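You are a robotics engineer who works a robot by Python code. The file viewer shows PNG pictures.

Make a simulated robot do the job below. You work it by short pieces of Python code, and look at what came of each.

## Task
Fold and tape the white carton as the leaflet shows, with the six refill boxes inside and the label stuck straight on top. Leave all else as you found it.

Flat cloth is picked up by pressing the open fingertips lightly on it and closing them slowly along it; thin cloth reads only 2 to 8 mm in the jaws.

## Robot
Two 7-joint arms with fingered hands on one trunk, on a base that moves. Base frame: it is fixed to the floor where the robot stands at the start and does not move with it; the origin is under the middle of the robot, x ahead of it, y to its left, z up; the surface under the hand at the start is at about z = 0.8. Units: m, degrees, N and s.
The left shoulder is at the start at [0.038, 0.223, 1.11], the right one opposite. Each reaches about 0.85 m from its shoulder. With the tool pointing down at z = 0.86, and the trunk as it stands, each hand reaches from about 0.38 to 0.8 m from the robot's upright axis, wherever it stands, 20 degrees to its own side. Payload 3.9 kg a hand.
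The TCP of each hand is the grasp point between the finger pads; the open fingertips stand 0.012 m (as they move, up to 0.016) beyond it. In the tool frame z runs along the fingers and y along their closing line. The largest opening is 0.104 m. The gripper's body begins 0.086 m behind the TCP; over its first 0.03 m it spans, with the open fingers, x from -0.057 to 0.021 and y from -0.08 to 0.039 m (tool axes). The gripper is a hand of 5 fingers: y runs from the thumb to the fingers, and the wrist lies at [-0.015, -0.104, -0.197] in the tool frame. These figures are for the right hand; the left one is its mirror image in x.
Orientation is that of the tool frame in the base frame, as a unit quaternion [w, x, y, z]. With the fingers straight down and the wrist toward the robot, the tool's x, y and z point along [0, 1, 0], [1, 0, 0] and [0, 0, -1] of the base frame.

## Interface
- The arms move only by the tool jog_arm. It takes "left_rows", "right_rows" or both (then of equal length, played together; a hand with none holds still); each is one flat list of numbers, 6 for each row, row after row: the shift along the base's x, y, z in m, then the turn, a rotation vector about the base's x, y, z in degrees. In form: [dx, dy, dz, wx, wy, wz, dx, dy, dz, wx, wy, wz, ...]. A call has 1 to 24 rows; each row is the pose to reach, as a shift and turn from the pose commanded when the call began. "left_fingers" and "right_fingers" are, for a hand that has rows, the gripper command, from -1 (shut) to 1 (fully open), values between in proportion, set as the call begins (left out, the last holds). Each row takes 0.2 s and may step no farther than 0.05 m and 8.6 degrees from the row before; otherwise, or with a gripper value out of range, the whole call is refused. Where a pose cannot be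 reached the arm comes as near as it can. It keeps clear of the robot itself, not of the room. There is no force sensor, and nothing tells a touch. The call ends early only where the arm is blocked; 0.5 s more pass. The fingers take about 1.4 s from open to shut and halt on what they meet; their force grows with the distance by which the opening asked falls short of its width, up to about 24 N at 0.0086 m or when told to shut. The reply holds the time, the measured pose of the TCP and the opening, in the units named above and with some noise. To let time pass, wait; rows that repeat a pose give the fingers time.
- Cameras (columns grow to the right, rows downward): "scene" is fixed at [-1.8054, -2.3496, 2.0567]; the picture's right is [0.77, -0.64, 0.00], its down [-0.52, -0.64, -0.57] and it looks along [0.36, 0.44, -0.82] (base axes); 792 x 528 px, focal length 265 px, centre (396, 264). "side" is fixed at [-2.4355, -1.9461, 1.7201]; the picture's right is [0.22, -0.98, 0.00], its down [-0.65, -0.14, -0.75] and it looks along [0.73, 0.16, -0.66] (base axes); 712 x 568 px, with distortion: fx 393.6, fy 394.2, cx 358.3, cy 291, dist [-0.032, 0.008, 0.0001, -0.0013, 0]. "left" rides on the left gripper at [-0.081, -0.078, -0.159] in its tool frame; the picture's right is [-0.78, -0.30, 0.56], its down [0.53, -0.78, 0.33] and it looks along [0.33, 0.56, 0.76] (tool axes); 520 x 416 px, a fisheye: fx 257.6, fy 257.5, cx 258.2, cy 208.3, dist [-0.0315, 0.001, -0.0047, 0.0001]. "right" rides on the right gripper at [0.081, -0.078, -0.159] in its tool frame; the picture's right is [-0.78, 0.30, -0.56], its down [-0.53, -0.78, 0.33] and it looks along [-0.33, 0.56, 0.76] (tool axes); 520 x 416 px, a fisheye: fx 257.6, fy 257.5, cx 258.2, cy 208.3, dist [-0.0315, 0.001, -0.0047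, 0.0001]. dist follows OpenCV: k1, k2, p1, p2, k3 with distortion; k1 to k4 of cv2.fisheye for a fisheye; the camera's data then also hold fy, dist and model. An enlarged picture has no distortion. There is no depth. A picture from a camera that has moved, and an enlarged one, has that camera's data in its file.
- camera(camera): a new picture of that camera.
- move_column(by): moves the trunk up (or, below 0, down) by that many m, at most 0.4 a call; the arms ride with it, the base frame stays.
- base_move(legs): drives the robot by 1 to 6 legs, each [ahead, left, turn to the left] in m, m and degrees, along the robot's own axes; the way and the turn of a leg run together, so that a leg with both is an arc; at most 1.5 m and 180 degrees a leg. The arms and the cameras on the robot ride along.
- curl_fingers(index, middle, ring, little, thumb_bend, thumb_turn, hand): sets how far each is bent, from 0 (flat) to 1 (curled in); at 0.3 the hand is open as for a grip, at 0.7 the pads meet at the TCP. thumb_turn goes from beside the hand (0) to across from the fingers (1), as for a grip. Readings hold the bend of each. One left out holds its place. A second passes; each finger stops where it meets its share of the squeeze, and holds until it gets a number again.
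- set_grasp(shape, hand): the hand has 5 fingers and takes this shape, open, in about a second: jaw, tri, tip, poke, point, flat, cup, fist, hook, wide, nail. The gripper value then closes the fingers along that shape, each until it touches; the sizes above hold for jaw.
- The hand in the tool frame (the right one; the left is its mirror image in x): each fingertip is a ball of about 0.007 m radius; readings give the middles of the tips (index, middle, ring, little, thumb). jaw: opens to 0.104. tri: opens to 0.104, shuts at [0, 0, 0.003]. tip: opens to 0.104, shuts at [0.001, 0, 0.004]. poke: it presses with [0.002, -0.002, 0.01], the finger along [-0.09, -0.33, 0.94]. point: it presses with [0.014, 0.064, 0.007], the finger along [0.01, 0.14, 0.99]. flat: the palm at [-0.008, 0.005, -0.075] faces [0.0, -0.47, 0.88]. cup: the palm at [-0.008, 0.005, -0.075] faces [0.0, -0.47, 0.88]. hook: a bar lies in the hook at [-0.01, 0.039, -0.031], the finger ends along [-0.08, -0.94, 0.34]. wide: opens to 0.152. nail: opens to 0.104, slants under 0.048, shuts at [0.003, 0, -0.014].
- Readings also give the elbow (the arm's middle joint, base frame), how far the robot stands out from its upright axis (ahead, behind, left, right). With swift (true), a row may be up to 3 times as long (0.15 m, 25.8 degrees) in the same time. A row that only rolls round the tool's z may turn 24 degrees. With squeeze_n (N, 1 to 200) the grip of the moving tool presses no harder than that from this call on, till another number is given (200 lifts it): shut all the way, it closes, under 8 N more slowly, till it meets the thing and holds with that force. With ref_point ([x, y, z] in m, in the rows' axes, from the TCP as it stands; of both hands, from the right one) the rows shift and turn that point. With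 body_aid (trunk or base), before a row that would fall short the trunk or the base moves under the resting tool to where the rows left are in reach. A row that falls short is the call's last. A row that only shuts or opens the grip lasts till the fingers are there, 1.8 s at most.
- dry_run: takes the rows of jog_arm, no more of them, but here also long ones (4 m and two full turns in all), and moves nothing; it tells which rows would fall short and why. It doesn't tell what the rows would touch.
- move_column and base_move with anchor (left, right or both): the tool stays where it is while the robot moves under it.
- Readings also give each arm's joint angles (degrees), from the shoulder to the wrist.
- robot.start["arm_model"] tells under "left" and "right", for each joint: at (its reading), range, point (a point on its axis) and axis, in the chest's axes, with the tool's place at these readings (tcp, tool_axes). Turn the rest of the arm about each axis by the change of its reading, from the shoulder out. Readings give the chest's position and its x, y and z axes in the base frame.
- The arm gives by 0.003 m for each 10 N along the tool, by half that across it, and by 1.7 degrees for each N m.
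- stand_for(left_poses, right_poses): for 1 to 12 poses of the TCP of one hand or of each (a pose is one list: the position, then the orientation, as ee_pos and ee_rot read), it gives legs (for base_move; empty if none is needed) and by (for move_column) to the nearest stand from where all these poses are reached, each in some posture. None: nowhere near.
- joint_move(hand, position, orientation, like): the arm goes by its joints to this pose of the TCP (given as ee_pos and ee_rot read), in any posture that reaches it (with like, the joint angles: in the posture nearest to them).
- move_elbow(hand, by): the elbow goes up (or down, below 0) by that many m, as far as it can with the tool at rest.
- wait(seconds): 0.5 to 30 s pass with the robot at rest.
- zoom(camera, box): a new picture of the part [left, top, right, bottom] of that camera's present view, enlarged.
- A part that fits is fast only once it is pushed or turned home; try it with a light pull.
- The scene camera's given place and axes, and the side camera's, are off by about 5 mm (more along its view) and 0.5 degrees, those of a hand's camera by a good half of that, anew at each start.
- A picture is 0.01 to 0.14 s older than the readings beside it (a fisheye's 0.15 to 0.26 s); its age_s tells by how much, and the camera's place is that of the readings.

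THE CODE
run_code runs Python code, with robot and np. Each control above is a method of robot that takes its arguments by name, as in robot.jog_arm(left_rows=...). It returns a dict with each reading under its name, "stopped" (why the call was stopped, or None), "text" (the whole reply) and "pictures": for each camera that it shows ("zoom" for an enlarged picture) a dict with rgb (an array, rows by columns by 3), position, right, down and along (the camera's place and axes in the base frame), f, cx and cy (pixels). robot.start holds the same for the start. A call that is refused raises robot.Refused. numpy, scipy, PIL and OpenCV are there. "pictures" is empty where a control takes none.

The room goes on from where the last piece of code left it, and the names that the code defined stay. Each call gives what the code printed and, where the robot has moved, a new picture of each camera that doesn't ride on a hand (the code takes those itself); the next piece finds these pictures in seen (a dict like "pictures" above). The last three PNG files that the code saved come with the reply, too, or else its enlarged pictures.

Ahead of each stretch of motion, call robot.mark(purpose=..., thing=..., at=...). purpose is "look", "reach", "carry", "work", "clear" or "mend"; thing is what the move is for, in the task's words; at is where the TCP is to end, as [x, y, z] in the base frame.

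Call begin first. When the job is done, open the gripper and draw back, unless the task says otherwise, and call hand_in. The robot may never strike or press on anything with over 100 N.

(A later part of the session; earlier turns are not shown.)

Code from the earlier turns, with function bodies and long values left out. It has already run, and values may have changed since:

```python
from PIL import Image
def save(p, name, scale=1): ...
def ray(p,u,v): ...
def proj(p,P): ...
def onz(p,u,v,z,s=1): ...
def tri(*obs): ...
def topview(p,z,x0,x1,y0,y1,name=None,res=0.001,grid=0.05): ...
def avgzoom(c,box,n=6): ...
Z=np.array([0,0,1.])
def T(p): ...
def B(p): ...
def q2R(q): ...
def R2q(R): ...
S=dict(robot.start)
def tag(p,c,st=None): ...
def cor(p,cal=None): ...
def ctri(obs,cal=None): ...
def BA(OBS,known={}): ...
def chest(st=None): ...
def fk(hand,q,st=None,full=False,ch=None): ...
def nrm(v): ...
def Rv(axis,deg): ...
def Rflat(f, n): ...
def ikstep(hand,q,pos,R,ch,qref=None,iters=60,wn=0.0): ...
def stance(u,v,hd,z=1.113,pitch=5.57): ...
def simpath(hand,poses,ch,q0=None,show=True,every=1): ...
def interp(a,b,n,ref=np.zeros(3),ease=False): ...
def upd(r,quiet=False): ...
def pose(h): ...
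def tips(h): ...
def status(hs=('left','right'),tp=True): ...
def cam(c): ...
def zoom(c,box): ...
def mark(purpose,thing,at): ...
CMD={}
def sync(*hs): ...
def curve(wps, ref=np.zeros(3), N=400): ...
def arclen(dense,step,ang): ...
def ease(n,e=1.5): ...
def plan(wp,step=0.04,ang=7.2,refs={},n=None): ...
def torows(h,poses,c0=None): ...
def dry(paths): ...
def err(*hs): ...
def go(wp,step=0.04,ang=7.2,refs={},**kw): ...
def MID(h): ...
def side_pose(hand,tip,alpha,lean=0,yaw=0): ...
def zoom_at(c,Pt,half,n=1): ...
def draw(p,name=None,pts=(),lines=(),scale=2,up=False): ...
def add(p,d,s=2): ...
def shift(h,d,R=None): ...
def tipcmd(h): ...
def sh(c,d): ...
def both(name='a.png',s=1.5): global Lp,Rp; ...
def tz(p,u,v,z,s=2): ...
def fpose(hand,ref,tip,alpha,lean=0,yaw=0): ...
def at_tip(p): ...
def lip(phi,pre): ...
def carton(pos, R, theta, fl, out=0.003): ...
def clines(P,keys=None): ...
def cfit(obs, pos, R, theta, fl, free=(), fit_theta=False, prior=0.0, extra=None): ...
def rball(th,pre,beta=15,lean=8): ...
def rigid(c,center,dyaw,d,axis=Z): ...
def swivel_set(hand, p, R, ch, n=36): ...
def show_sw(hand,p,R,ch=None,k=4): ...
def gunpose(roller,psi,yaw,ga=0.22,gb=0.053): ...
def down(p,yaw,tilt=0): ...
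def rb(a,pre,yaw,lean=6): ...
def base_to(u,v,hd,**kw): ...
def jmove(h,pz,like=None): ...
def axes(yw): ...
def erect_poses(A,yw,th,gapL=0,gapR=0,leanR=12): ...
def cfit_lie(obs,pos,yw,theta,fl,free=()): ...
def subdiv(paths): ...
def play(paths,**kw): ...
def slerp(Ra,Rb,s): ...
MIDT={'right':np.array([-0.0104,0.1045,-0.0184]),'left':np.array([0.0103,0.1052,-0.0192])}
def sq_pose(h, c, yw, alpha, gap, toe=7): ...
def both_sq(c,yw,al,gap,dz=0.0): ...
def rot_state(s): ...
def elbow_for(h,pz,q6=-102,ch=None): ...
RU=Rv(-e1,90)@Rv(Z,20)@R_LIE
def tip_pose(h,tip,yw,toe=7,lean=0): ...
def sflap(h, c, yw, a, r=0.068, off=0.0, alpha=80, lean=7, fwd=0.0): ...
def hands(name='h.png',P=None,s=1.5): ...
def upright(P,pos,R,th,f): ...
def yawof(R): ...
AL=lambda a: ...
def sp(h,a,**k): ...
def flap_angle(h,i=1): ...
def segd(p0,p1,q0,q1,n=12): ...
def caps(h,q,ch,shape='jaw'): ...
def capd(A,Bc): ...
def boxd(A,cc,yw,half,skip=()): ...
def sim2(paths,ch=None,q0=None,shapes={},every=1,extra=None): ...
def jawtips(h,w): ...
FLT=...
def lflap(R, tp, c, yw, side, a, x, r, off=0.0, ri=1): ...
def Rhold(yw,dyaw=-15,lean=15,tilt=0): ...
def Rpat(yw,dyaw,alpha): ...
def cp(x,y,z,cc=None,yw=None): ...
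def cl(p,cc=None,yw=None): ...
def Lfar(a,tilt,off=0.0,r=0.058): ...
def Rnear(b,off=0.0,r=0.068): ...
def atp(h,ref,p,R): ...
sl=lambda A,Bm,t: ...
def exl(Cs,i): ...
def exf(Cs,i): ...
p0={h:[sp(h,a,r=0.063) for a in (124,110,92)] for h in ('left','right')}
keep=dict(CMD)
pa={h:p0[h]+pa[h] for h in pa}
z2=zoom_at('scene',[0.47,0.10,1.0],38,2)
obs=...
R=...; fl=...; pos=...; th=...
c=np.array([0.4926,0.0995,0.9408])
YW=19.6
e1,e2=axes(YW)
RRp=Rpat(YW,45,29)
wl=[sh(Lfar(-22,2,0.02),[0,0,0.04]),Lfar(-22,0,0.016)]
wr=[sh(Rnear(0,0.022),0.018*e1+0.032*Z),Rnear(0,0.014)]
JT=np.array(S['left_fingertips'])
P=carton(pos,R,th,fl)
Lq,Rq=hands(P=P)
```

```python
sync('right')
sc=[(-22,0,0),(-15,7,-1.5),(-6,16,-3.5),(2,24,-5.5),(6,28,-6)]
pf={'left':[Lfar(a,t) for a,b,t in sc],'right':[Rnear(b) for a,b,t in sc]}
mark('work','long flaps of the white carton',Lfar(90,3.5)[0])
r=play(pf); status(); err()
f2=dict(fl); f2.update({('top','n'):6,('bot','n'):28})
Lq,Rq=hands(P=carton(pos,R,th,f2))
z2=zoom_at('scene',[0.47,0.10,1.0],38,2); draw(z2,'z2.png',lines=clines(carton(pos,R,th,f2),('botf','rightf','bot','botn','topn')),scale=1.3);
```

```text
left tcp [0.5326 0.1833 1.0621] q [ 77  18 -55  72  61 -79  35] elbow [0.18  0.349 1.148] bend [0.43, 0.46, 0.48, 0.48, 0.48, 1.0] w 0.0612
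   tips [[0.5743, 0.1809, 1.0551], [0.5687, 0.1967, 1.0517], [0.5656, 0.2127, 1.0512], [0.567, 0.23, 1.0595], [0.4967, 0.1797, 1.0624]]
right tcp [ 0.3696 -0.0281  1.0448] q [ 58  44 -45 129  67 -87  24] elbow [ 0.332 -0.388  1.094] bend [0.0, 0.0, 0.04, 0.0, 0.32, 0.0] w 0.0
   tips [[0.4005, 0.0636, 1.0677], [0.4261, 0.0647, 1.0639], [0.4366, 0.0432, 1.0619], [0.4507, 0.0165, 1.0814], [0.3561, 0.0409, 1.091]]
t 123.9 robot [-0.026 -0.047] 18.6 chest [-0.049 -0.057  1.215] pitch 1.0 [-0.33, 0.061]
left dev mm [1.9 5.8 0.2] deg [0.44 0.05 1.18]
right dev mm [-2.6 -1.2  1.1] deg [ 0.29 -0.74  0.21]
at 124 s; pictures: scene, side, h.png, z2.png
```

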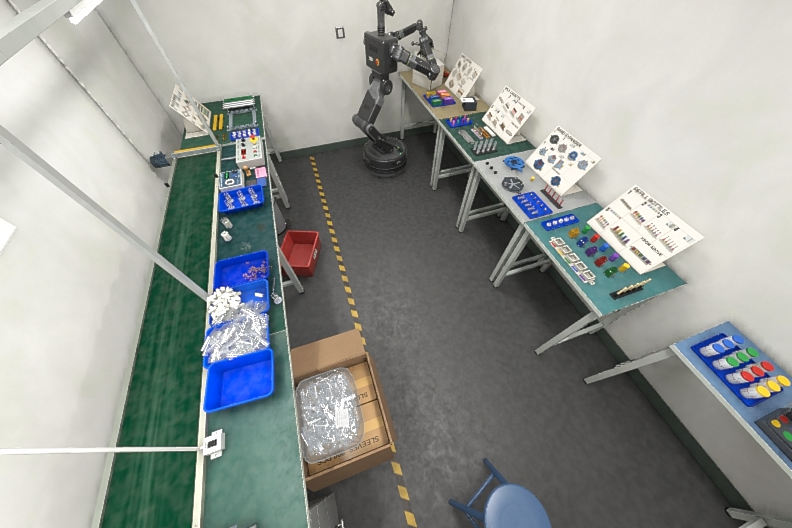

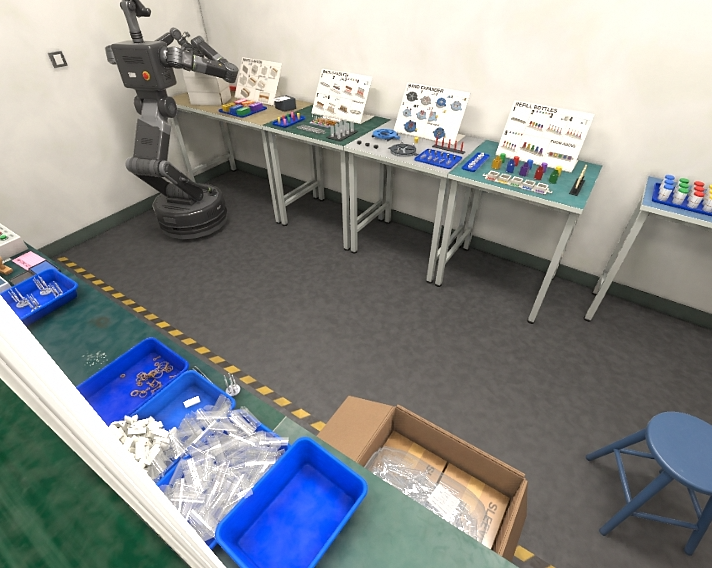

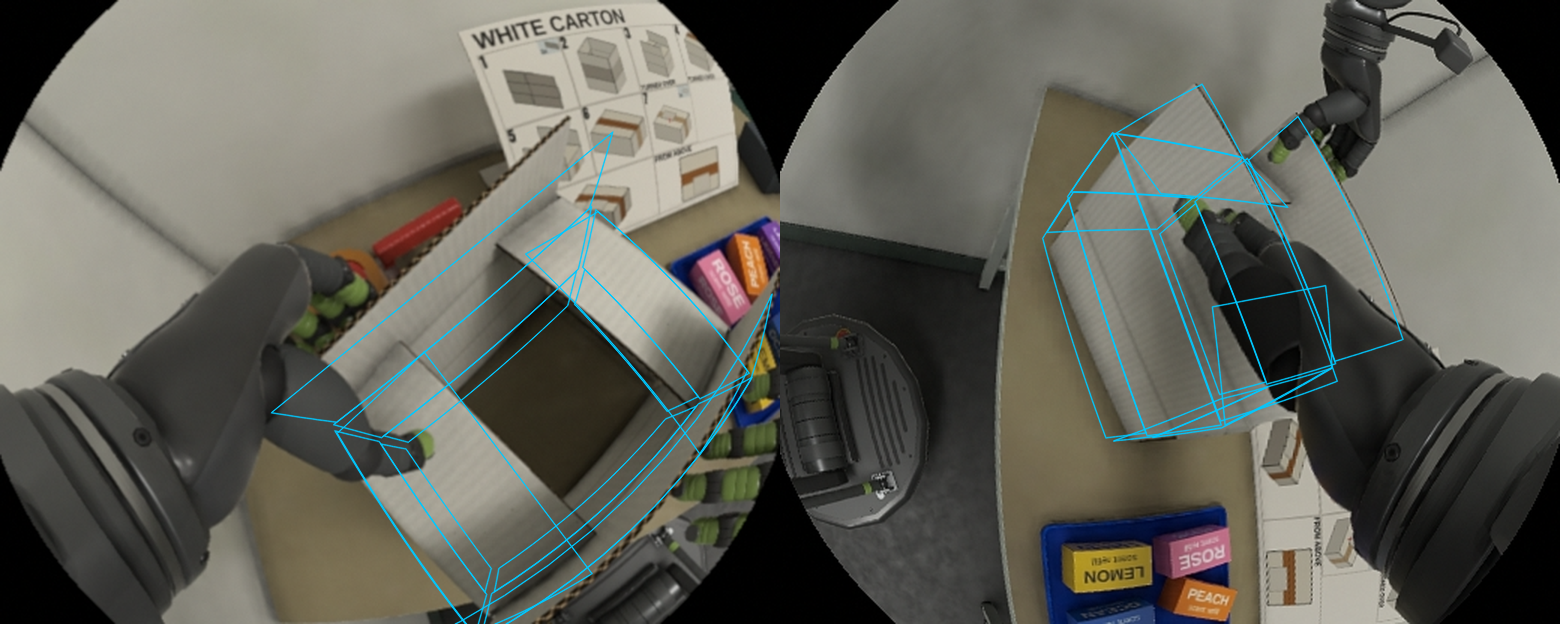

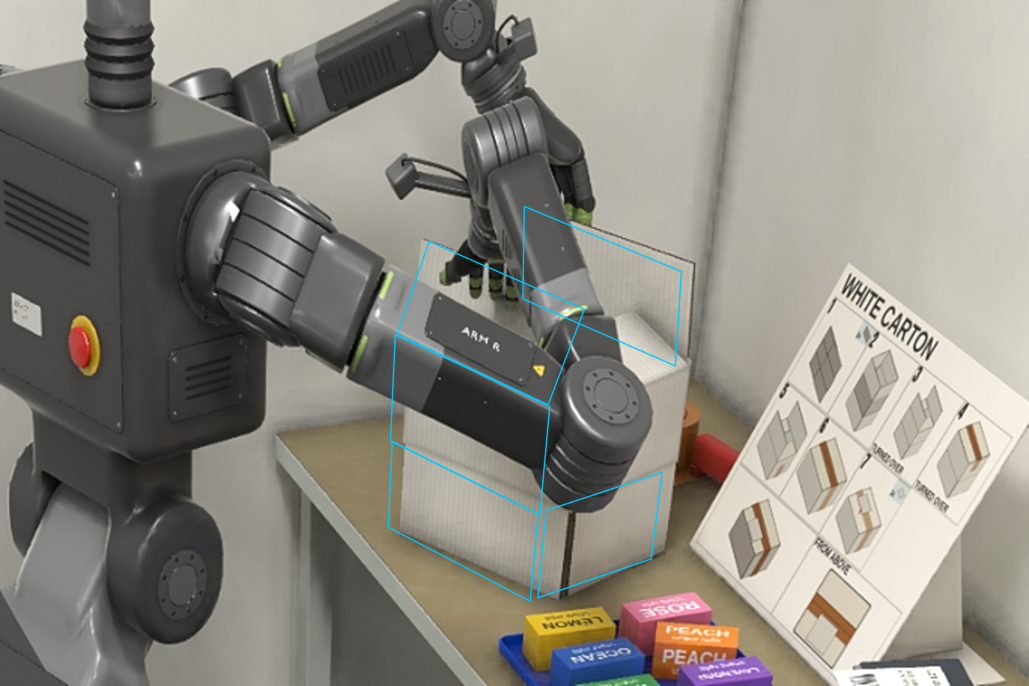

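```python
obs=[(Lq,570,117,1.5,'topn',1),(Lq,497,241,1.5,'rightn',2),(Lq,558,197,1.5,'rightn',3),(Lq,400,341,1.5,'leftn',1),(Lq,597,533,1.5,'leftn',2),
(Rq,415,86,1.5,'botn',1),(Rq,273,249,1.5,'botf',1),(Rq,351,437,1.5,'botf',2),
(z2,421,240,1.3,'botn',1),(z2,402,527,1.3,'botf',1),(z2,563,598,1.3,'botf',2),(z2,666,549,1.3,'rightf',2),(z2,695,263,1.3,'topn',1),(z2,631,313,1.3,'rightn',2)]
pos,R,th,fl=cfit(obs,pos,R,88,f2,free=[('top','n'),('left','n'),('right','n'),('bot','n'),('bot','f')],fit_theta=True); print(yawof(R))
P=carton(pos,R,th,fl)
Image.fromarray(np.hstack([draw(Lq,lines=clines(P),scale=1.5),draw(Rq,lines=clines(P),scale=1.5)])).save('h.png')
zz=zoom('left',[180,200,440,408]); save(zz,'z.png',2)
```

```text
res mm [0.7 2.2 2.5 0.5 1.  1.8 1.8 3.4 1.6 1.9 2.9 2.4 1.1 2.9]
pos [0.5125 0.1029 0.9413] rot vs guess [ 1.  -0.5  6. ] theta 90.4 {('top', 'n'): np.float64(7.2), ('left', 'n'): np.float64(74.7), ('right', 'n'): np.float64(72.4), ('bot', 'n'): np.float64(6.7), ('bot', 'f'): np.float64(0.9)}
25.593227306875466
at 124 s; pictures: h.png, z.png
```

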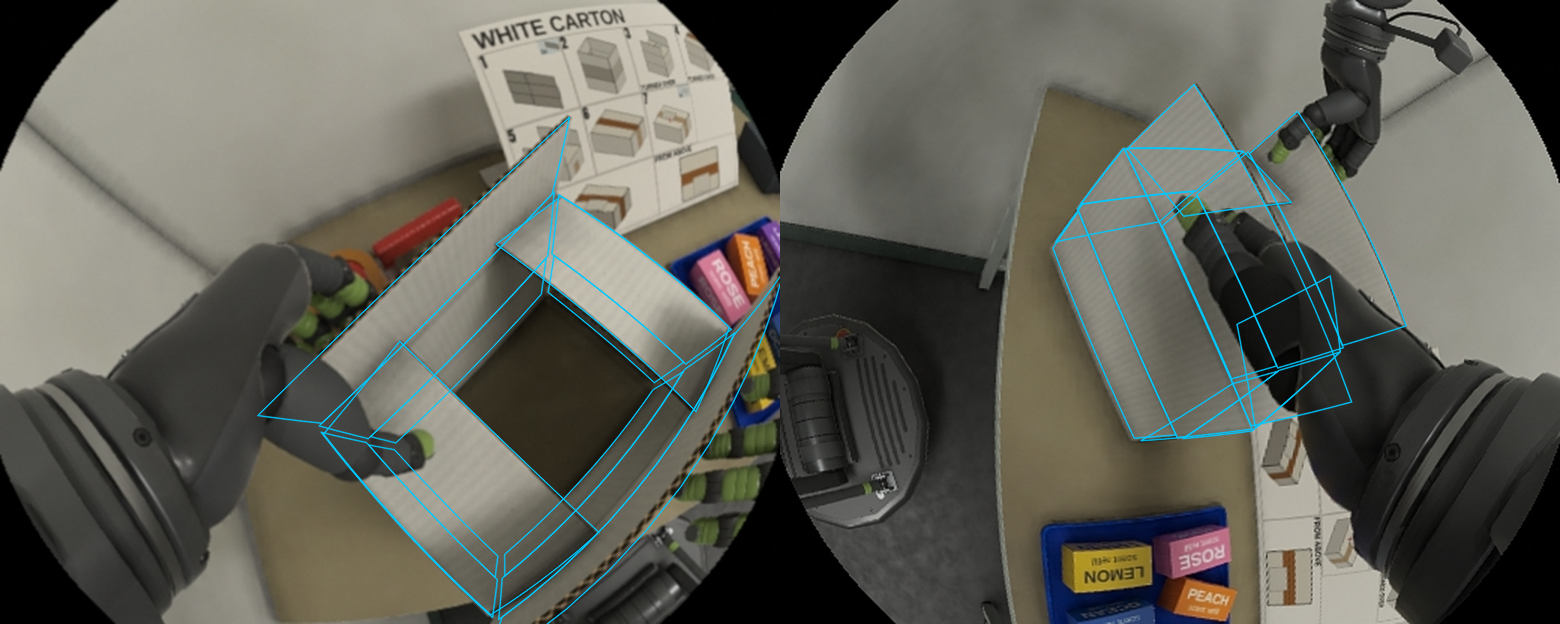

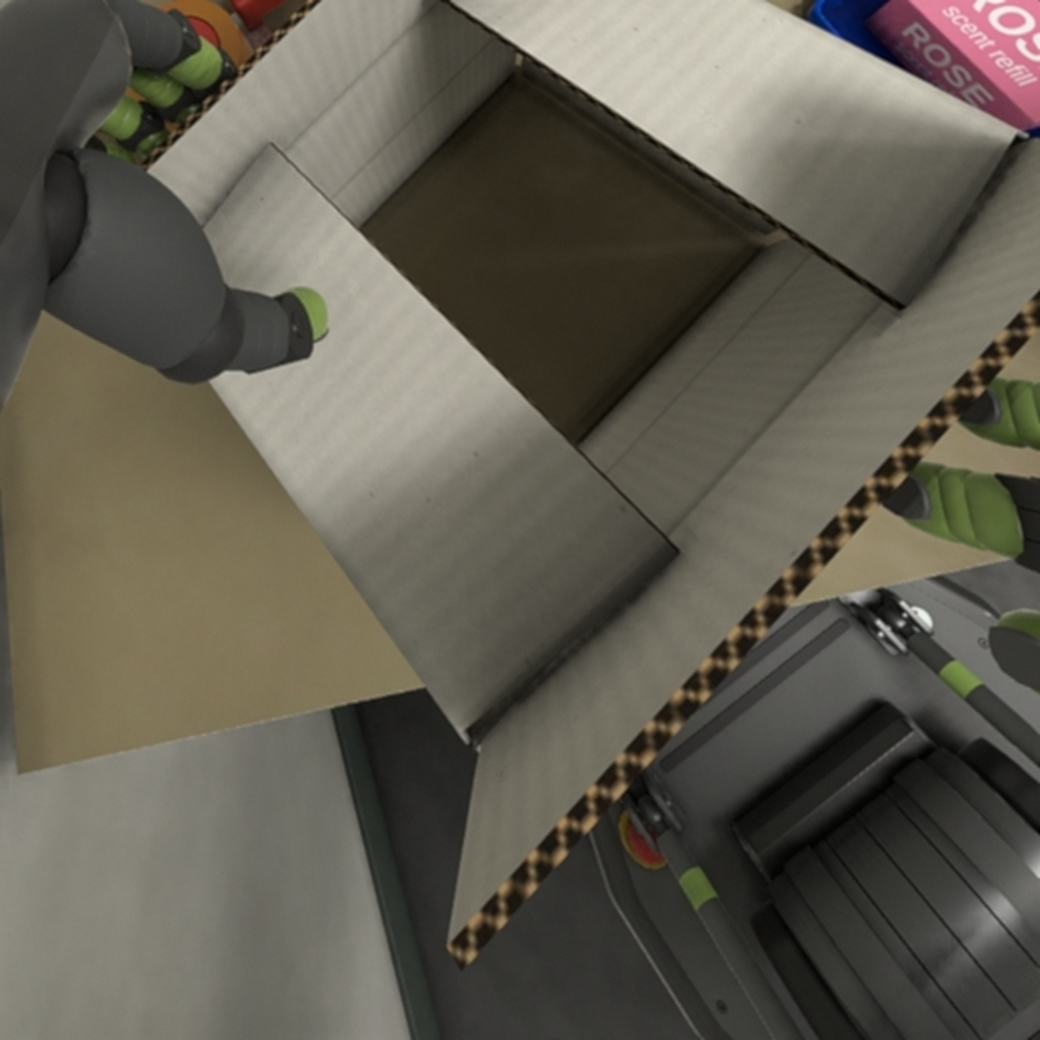

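```python
cn=np.array([0.481,0.100,0.9408]); YN=19.6; cc0=np.array([pos[0],pos[1],0.9408]); dyw=YN-yawof(R); dd=cn-cc0
p0={h:[rigid(CMD[h],cc0,dyw*t,dd*t) for t in (0.15,0.45,0.78,1.0)] for h in ('left','right')}
c=cn; YW=YN; e1,e2=axes(YW); RRp=Rpat(YW,45,29); XL=-0.058; XR=-0.002
rel={'left':[Lfar(-3,-4),Lfar(-14,-2),Lfar(-22,0,0.006)],'right':[Rnear(6),Rnear(1),Rnear(0,0.007,r=0.072)]}
RS=Rv(Z,-85)@down([0,0,0],YW)[1]
wl=[sh(Lfar(-22,0,0.016),[0,0,0.03]),(cp(-0.04,0.085,1.102),sl(Lfar(-22,0)[1],RS,0.2)),(cp(-0.005,0.035,1.095),sl(Lfar(-22,0)[1],RS,0.8)),(cp(0,0.028,1.045),RS)]
keep=dict(CMD); CMD['left']=rel['left'][-1]; pl=plan({'left':wl},step=0.035,ang=8)['left']; CMD.update(keep)
print([ (cl(p0[h][-1][0]).round(3),cl(rel[h][0][0]).round(3)) for h in p0], len(pl))
q1=sim2({'left':pl+[(cp(0,0.028,0.985),RS)],'right':[rel['right'][-1]]*(len(pl)+1)},shapes={'right':'flat'},every=3)
sim2({'right':[Rnear(b) for b in (20,45,70,92)]},q0=q1,shapes={'right':'flat'});
```

```text
[(array([-0.059,  0.049,  1.062]), array([-0.058,  0.072,  1.059])), (array([ 0.057, -0.183,  1.044]), array([ 0.065, -0.184,  1.046]))] 12
0 l [ 75  18 -55  70  58 -73  33] e0.000 el[0.18 0.35 1.14] r [ 59  42 -47 138  66 -92  35] e0.000 el[ 0.34 -0.38  1.09]  | 0.171 cam-fing 
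3 l [ 80  16 -54  68  67 -76  16] e0.000 el[0.19 0.34 1.17] r [ 59  42 -47 138  66 -92  35] e0.000 el[ 0.34 -0.38  1.09]  | 0.157 thumb-fing 
6 l [ 80  14 -53  67  76 -78  -5] e0.000 el[0.2  0.33 1.16] r [ 59  42 -47 138  66 -92  35] e0.000 el[ 0.34 -0.38  1.09]  | 0.134 thumb-fing 
9 l [ 80  11 -53  63  83 -82 -29] e0.000 el[0.2  0.31 1.16] r [ 59  42 -47 138  66 -92  35] e0.000 el[ 0.34 -0.38  1.09]  | 0.122 thumb-fing 
12 l [ 71  10 -56  60  83 -77 -43] e0.000 el[0.2  0.3  1.12] r [ 59  42 -47 138  66 -92  35] e0.000 el[ 0.34 -0.38  1.09]  | 0.079 cam-fing 
0 r [ 60  41 -47 132  66 -90  29] e0.000 el[ 0.34 -0.38  1.09]  | 0.065 cam-fing 
1 r [ 59  40 -48 126  64 -87  24] e0.000 el[ 0.34 -0.37  1.09]  | 0.042 palm-fing 
2 r [ 57  39 -50 121  61 -83  20] e0.000 el[ 0.33 -0.37  1.08]  | 0.024 palm-fing 
3 r [ 54  39 -51 119  58 -80  18] e0.000 el[ 0.33 -0.37  1.07]  | 0.027 palm-fing
at 124 s; pictures: none, as the robot has not moved
```

```python
rel={'left':[interp(p0['left'][-1],Lfar(-3,-4),2)[0],Lfar(-7,-3.5),Lfar(-17,-1.5),Lfar(-22,0,0.006)],'right':[p0['right'][-1],Rnear(6),Rnear(2),Rnear(0,0.007,r=0.072)]}
mark('mend','white carton',rel['left'][-1][0])
r=play({h:p0[h]+rel[h] for h in p0}); err()
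mark('reach','short flaps of the white carton',cp(0,0.028,1.045))
r=play({'left':pl},left_fingers=1.0); status(); err()
fl={('top','n'):-22,('left','n'):73,('right','n'):73}; R=Rv(Z,YW-20)@RU
Lq,Rq=hands(P=carton(c,R,88,fl))
z2=zoom_at('scene',[0.47,0.10,1.0],38,2); draw(z2,'z2.png',lines=clines(carton(c,R,88,fl),('botf','rightf','bot','botn','topn')),scale=1.3);
```

```text
left dev mm [1.4 0.2 0.1] deg [ 0.03  0.2  -0.01]
right dev mm [ 1.2 -0.6  1.2] deg [ 0.09 -0.04  0.1 ]
left tcp [0.5073 0.109  1.0433] q [ 77   9 -54  60  84 -82 -40] elbow [0.203 0.305 1.152] bend [0.31, 0.3, 0.3, 0.31, 0.34, 0.98] w 0.0962
   tips [[0.5261, 0.0539, 1.0413], [0.5416, 0.0594, 1.04], [0.5576, 0.0658, 1.0435], [0.5703, 0.075, 1.0622], [0.4823, 0.1631, 1.0412]]
right tcp [ 0.3139 -0.0284  1.0486] q [ 59  42 -46 139  66 -92  34] elbow [ 0.334 -0.38   1.094] bend [0.0, 0.0, 0.0, 0.0, 0.32, 0.0] w 0.0
   tips [[0.3455, 0.0634, 1.0706], [0.3692, 0.0635, 1.0672], [0.3857, 0.0464, 1.071], [0.3957, 0.0162, 1.084], [0.3013, 0.041, 1.0946]]
t 130.0 robot [-0.026 -0.047] 18.6 chest [-0.049 -0.058  1.215] pitch 0.9 [-0.33, 0.061]
left dev mm [-0.1 -0.4 -1.7] deg [-0.21 -0.09  0.01]
right dev mm [-0.9 -0.5  0.4] deg [-0.02 -0.04 -0.05]
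at 132 s; pictures: scene, side, h.png, z2.png
```

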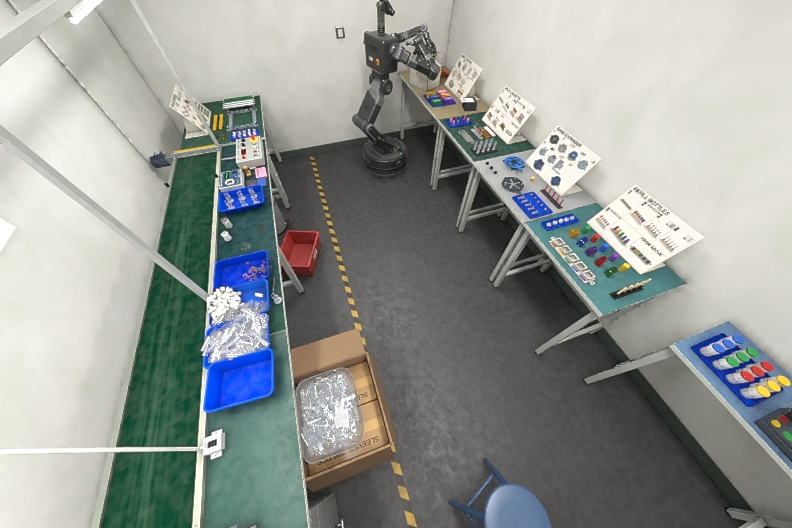

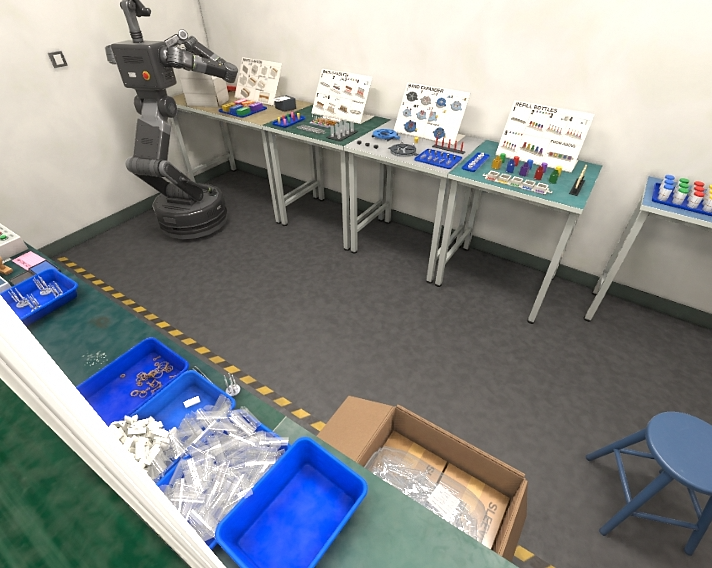

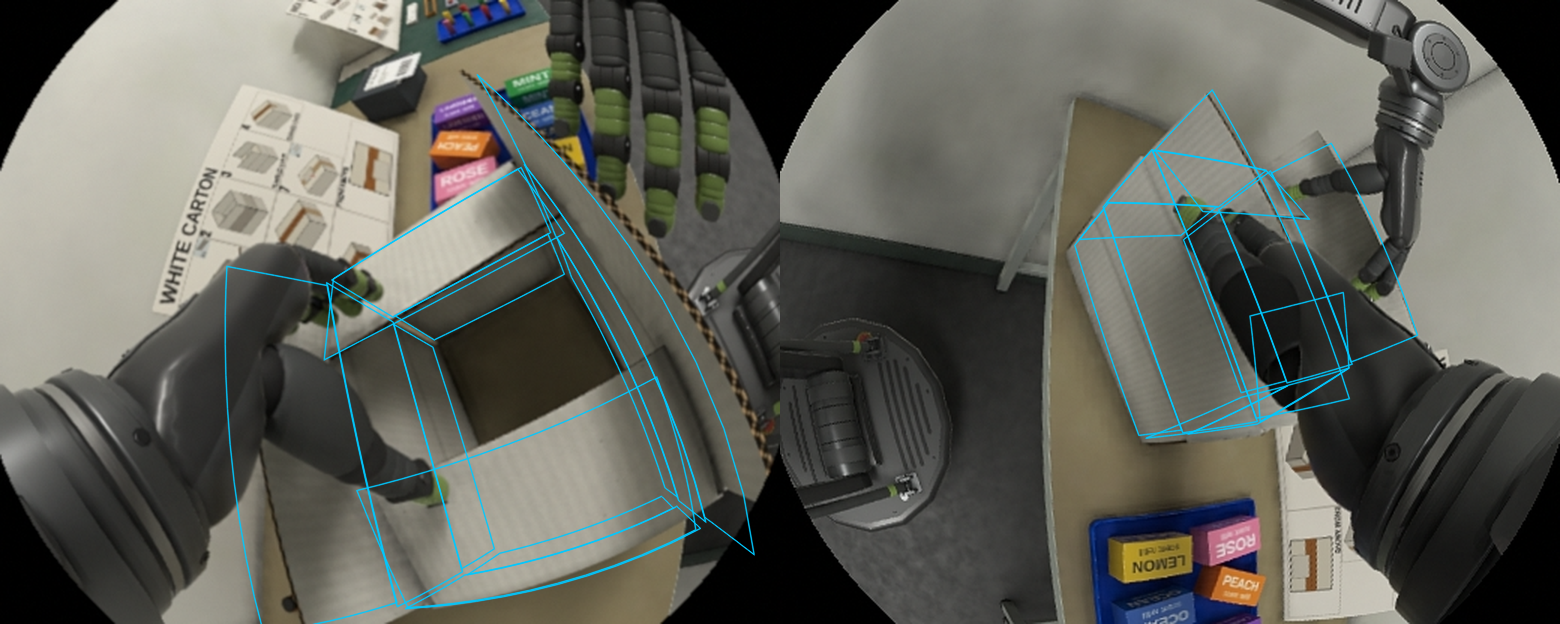

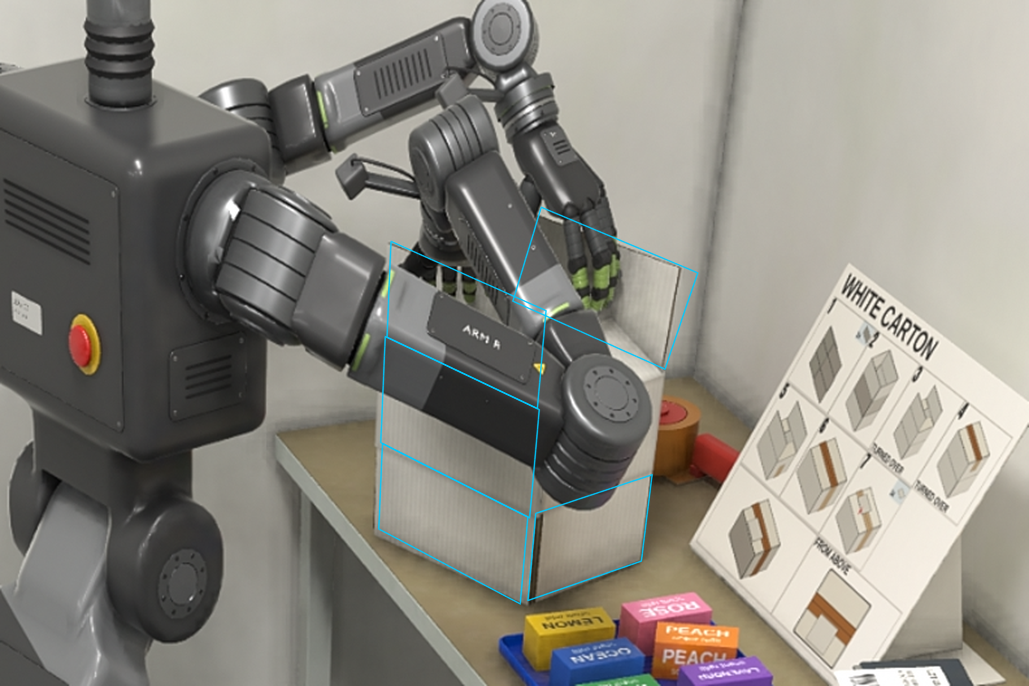

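```python
obs=[(Lq,462,70,1.5,'botn',2),(Lq,559,211,1.5,'rightn',1),(Lq,665,345,1.5,'leftn',2),(Lq,722,493,1.5,'leftn',3),
(Rq,427,93,1.5,'botn',1),(Rq,538,131,1.5,'topn',2),(Rq,286,250,1.5,'botf',1),(Rq,362,443,1.5,'botf',2),(Rq,362,156,1.5,'bot',0),
(z2,374,535,1.3,'botf',1),(z2,528,603,1.3,'botf',2),(z2,643,560,1.3,'rightf',2),(z2,680,267,1.3,'topn',1)]
pos,R,th,fl=cfit(obs,c,R,88,fl,free=[('top','n'),('left','n'),('right','n'),('bot','n')],fit_theta=True); print(yawof(R))
P=carton(pos,R,th,fl)
Image.fromarray(np.hstack([draw(Lq,lines=clines(P),scale=1.5),draw(Rq,lines=clines(P),scale=1.5)])).save('h.png')
print(cl(tips('left'),pos,yawof(R)).round(3)); print(cl(tips('right'),pos,yawof(R)).round(3))
```

```text
res mm [0.1 0.6 0.5 1.6 0.3 1.6 3.8 1.5 1.  1.8 1.9 2.2 1.1]
pos [0.475  0.092  0.9431] rot vs guess [ 0.  -0.1  4.1] theta 86.9 {('top', 'n'): np.float64(-1.8), ('left', 'n'): np.float64(81.6), ('right', 'n'): np.float64(70.8), ('bot', 'n'): np.float64(2.9)}
23.739322045308423
[[ 0.055  0.031  1.041]
 [ 0.057  0.048  1.04 ]
 [ 0.057  0.065  1.044]
 [ 0.054  0.08   1.062]
 [-0.062  0.035  1.041]]
[[-0.026 -0.13   1.071]
 [-0.017 -0.108  1.067]
 [ 0.006 -0.1    1.071]
 [ 0.037 -0.103  1.084]
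 [-0.023 -0.18   1.095]]
at 132 s; pictures: h.png
```

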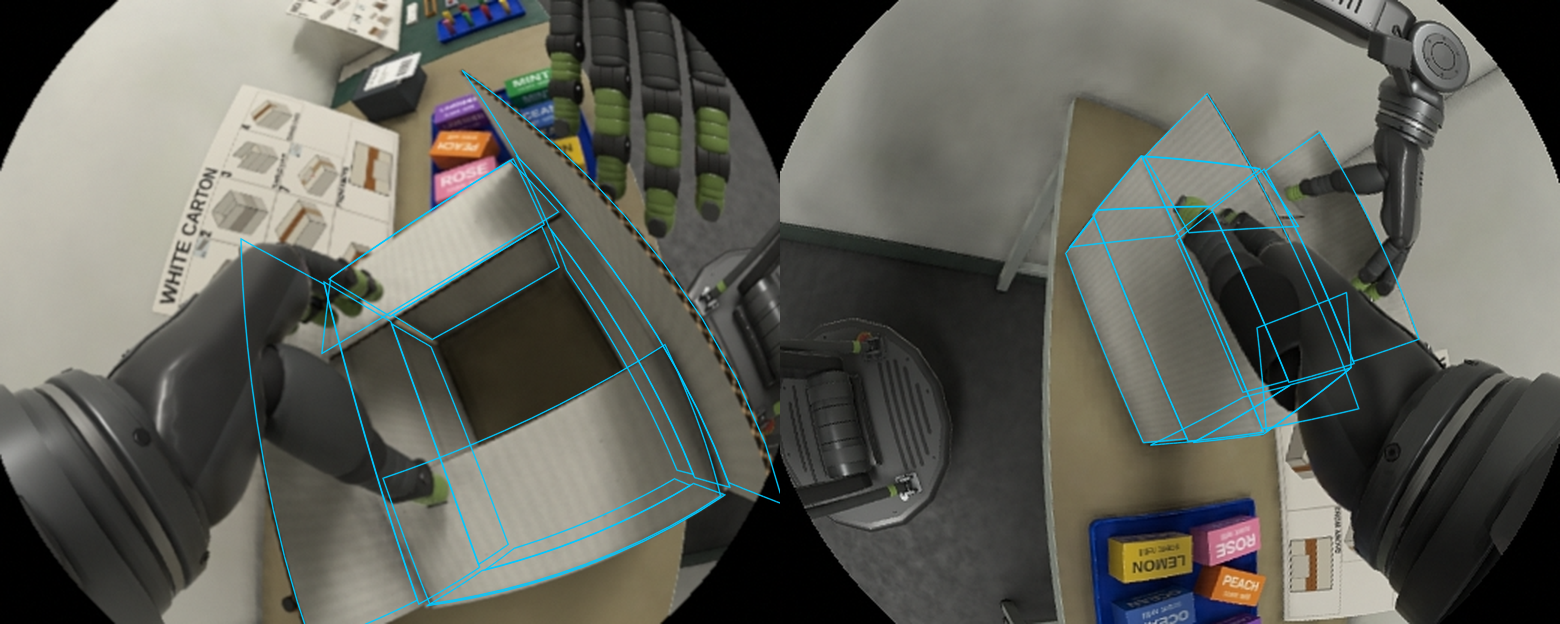

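```python
c=np.array([0.475,0.092,0.9408]); YW=23.7; e1,e2=axes(YW); RRp=Rpat(YW,43,29); XR=-0.008
RS=Rv(Z,-88)@down([0,0,0],YW)[1]; tgt=(cp(0.004,0.027,0.9855),RS)
mark('work','short flaps of the white carton',tgt[0])
r=go({'left':[(cp(0.004,0.027,1.02),RS),tgt]},step=0.018); err('left'); print(cl(tips('left')).round(3))
mark('work','near long flap of the white carton',Rnear(90)[0])
r=play({'right':[Rnear(b,r=rr) for b,rr in ((6,0.074),(15,0.072),(26,0.069),(37,0.066),(45,0.064))]}); err(); status()
fl={('top','n'):-2,('left','n'):97,('right','n'):97,('bot','n'):45}
Lq,Rq=hands(P=carton(c,R,88,fl))
z2=zoom_at('scene',[0.47,0.10,1.0],38,2); draw(z2,'z2.png',lines=clines(carton(c,R,88,fl),('botf','rightf','bot','botn','topn')),scale=1.3);
```

```text
left dev mm [ 0.4 -1.2  1.1] deg [-0.21 -0.09  0.06]
[[ 0.063  0.023  0.985]
 [ 0.065  0.04   0.983]
 [ 0.064  0.057  0.987]
 [ 0.061  0.072  1.006]
 [-0.054  0.025  0.985]]
left dev mm [ 1.4 -0.4  1.1] deg [-0.11 -0.05 -0.06]
right dev mm [-1.1 -0.   1. ] deg [ 0.55 -0.49  0.47]
left tcp [0.5028 0.0988 0.9866] q [ 70  10 -56  64  81 -77 -40] elbow [0.191 0.303 1.114] bend [0.31, 0.3, 0.3, 0.31, 0.38, 0.97] w 0.0909
   tips [[0.5226, 0.0441, 0.9845], [0.5384, 0.05, 0.9833], [0.5539, 0.0566, 0.9867], [0.5664, 0.0659, 1.0054], [0.4783, 0.1477, 0.9857]]
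right tcp [ 0.3683 -0.0154  1.0315] q [ 57  42 -47 128  65 -85  22] elbow [ 0.334 -0.381  1.088] bend [0.0, 0.0, 0.0, 0.0, 0.32, 0.0] w 0.0
   tips [[0.3954, 0.0774, 1.0547], [0.4191, 0.0786, 1.0514], [0.4364, 0.0635, 1.0586], [0.4476, 0.0324, 1.068], [0.3521, 0.0528, 1.0781]]
t 135.8 robot [-0.026 -0.047] 18.6 chest [-0.05  -0.057  1.216] pitch 0.9 [-0.33, 0.061]
at 138 s; pictures: scene, side, h.png, z2.png
```

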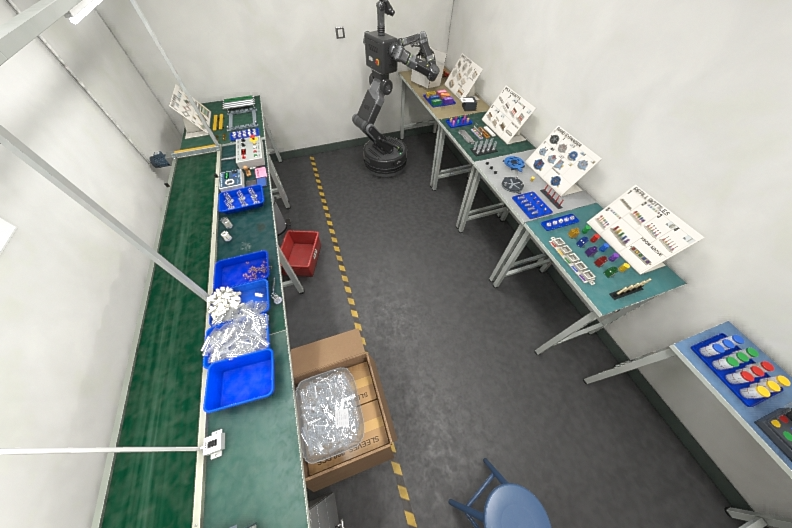

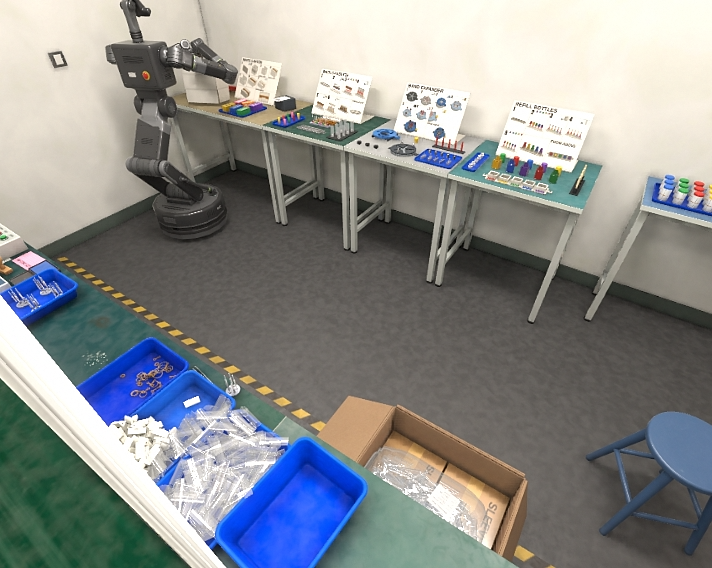

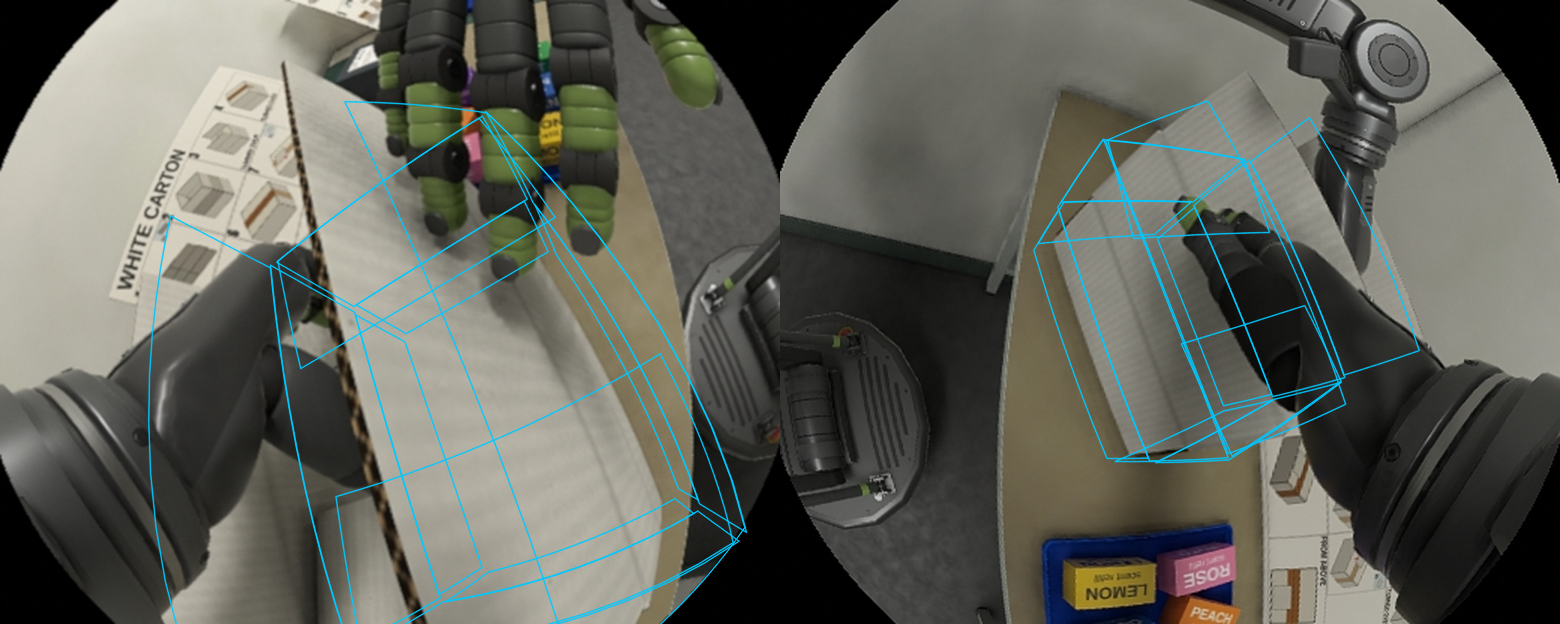

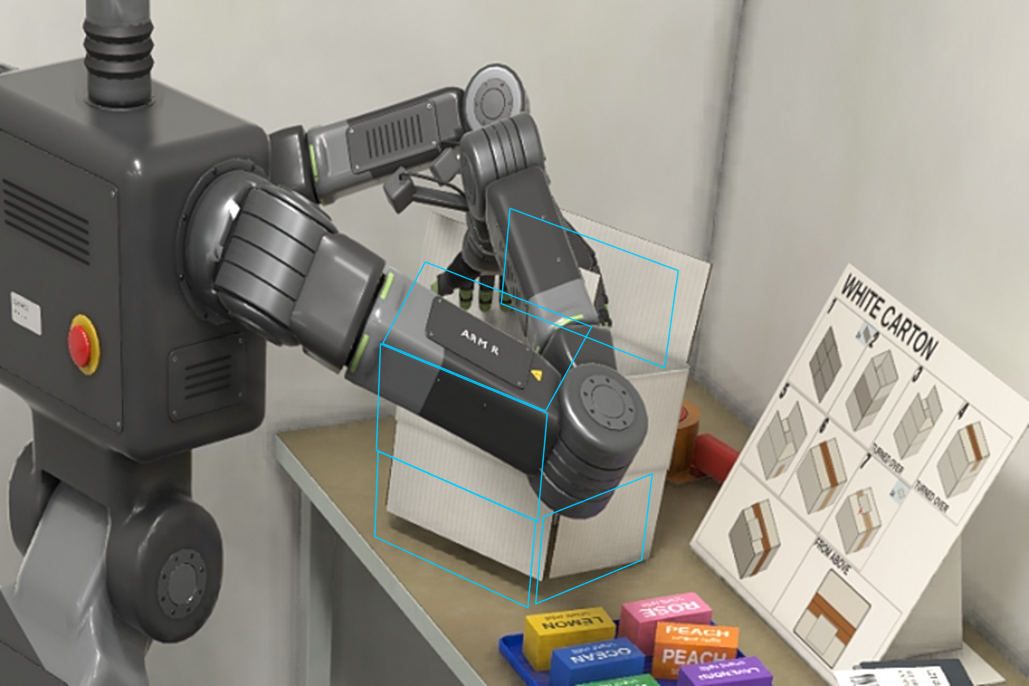

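```python
obs=[(Lq,283,62,1.5,'botn',2),(Rq,467,73,1.5,'botn',1),(Rq,377,128,1.5,'bot',0),(Rq,277,246,1.5,'botf',1),(Rq,349,457,1.5,'botf',2),(Rq,311,190,1.5,'bot',3),
(z2,434,213,1.3,'botn',1),(z2,387,511,1.3,'botf',1),(z2,543,580,1.3,'botf',2),(z2,551,577,1.3,'rightf',1),(z2,650,556,1.3,'rightf',2),(z2,710,264,1.3,'topn',1),(z2,688,370,1.3,'right',1),(z2,667,468,1.3,'right',2)]
R0=Rv(Z,YW-20)@RU
pos,R,th,fl=cfit(obs,c,R0,88,{('top','n'):-2,('left','n'):97,('right','n'):97,('bot','n'):15},free=[('top','n'),('bot','n'),('bot','f')],fit_theta=True); print(yawof(R))
P=carton(pos,R,th,fl)
Image.fromarray(np.hstack([draw(Lq,lines=clines(P),scale=1.5),draw(Rq,lines=clines(P),scale=1.5)])).save('h.png')
for k in ('botf','rightf','topf','botn','leftn','rightn'): print(k,cl(P[k]).round(3).tolist())
print(cl(tips('left')).round(3)); print(cl(tips('right')).round(3))
z=zoom_at('side',[0.49,0.10,0.95],45,2); draw(z,'z.png',lines=clines(P,('botf','rightf','bot','botn','topn','right')),scale=1.3);
```

```text
res mm [2.3 1.  1.3 6.1 2.8 6.  1.5 1.8 0.8 2.7 1.4 0.8 2.4 1.5]
pos [0.5062 0.1042 0.95  ] rot vs guess [-3.5  7.  -0.2] theta 89.3 {('top', 'n'): np.float64(-4.9), ('left', 'n'): 97, ('right', 'n'): 97, ('bot', 'n'): np.float64(11.5), ('bot', 'f'): np.float64(1.8)}
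23.494289262898807
botf [[-0.126, -0.066, 0.91], [-0.125, -0.075, 0.822], [0.127, -0.076, 0.824], [0.127, -0.067, 0.912]]
rightf [[0.133, -0.06, 0.915], [0.133, -0.073, 0.828], [0.136, 0.101, 0.804], [0.135, 0.113, 0.891]]
topf [[0.13, 0.119, 0.887], [0.13, 0.107, 0.799], [-0.122, 0.108, 0.797], [-0.123, 0.12, 0.885]]
botn [[-0.127, -0.052, 1.014], [-0.127, -0.023, 1.097], [0.125, -0.023, 1.099], [0.126, -0.053, 1.016]]
leftn [[-0.128, 0.128, 0.986], [-0.04, 0.125, 0.976], [-0.043, -0.049, 1.0], [-0.131, -0.046, 1.01]]
rightn [[0.13, -0.047, 1.012], [0.042, -0.047, 1.0], [0.045, 0.127, 0.977], [0.133, 0.127, 0.988]]
[[ 0.063  0.024  0.985]
 [ 0.064  0.041  0.983]
 [ 0.064  0.058  0.987]
 [ 0.061  0.073  1.005]
 [-0.05   0.025  0.986]]
[[-0.019 -0.079  1.055]
 [-0.01  -0.057  1.051]
 [ 0.011 -0.047  1.059]
 [ 0.044 -0.049  1.068]
 [-0.014 -0.128  1.078]]
at 140 s; pictures: h.png, z.png
```

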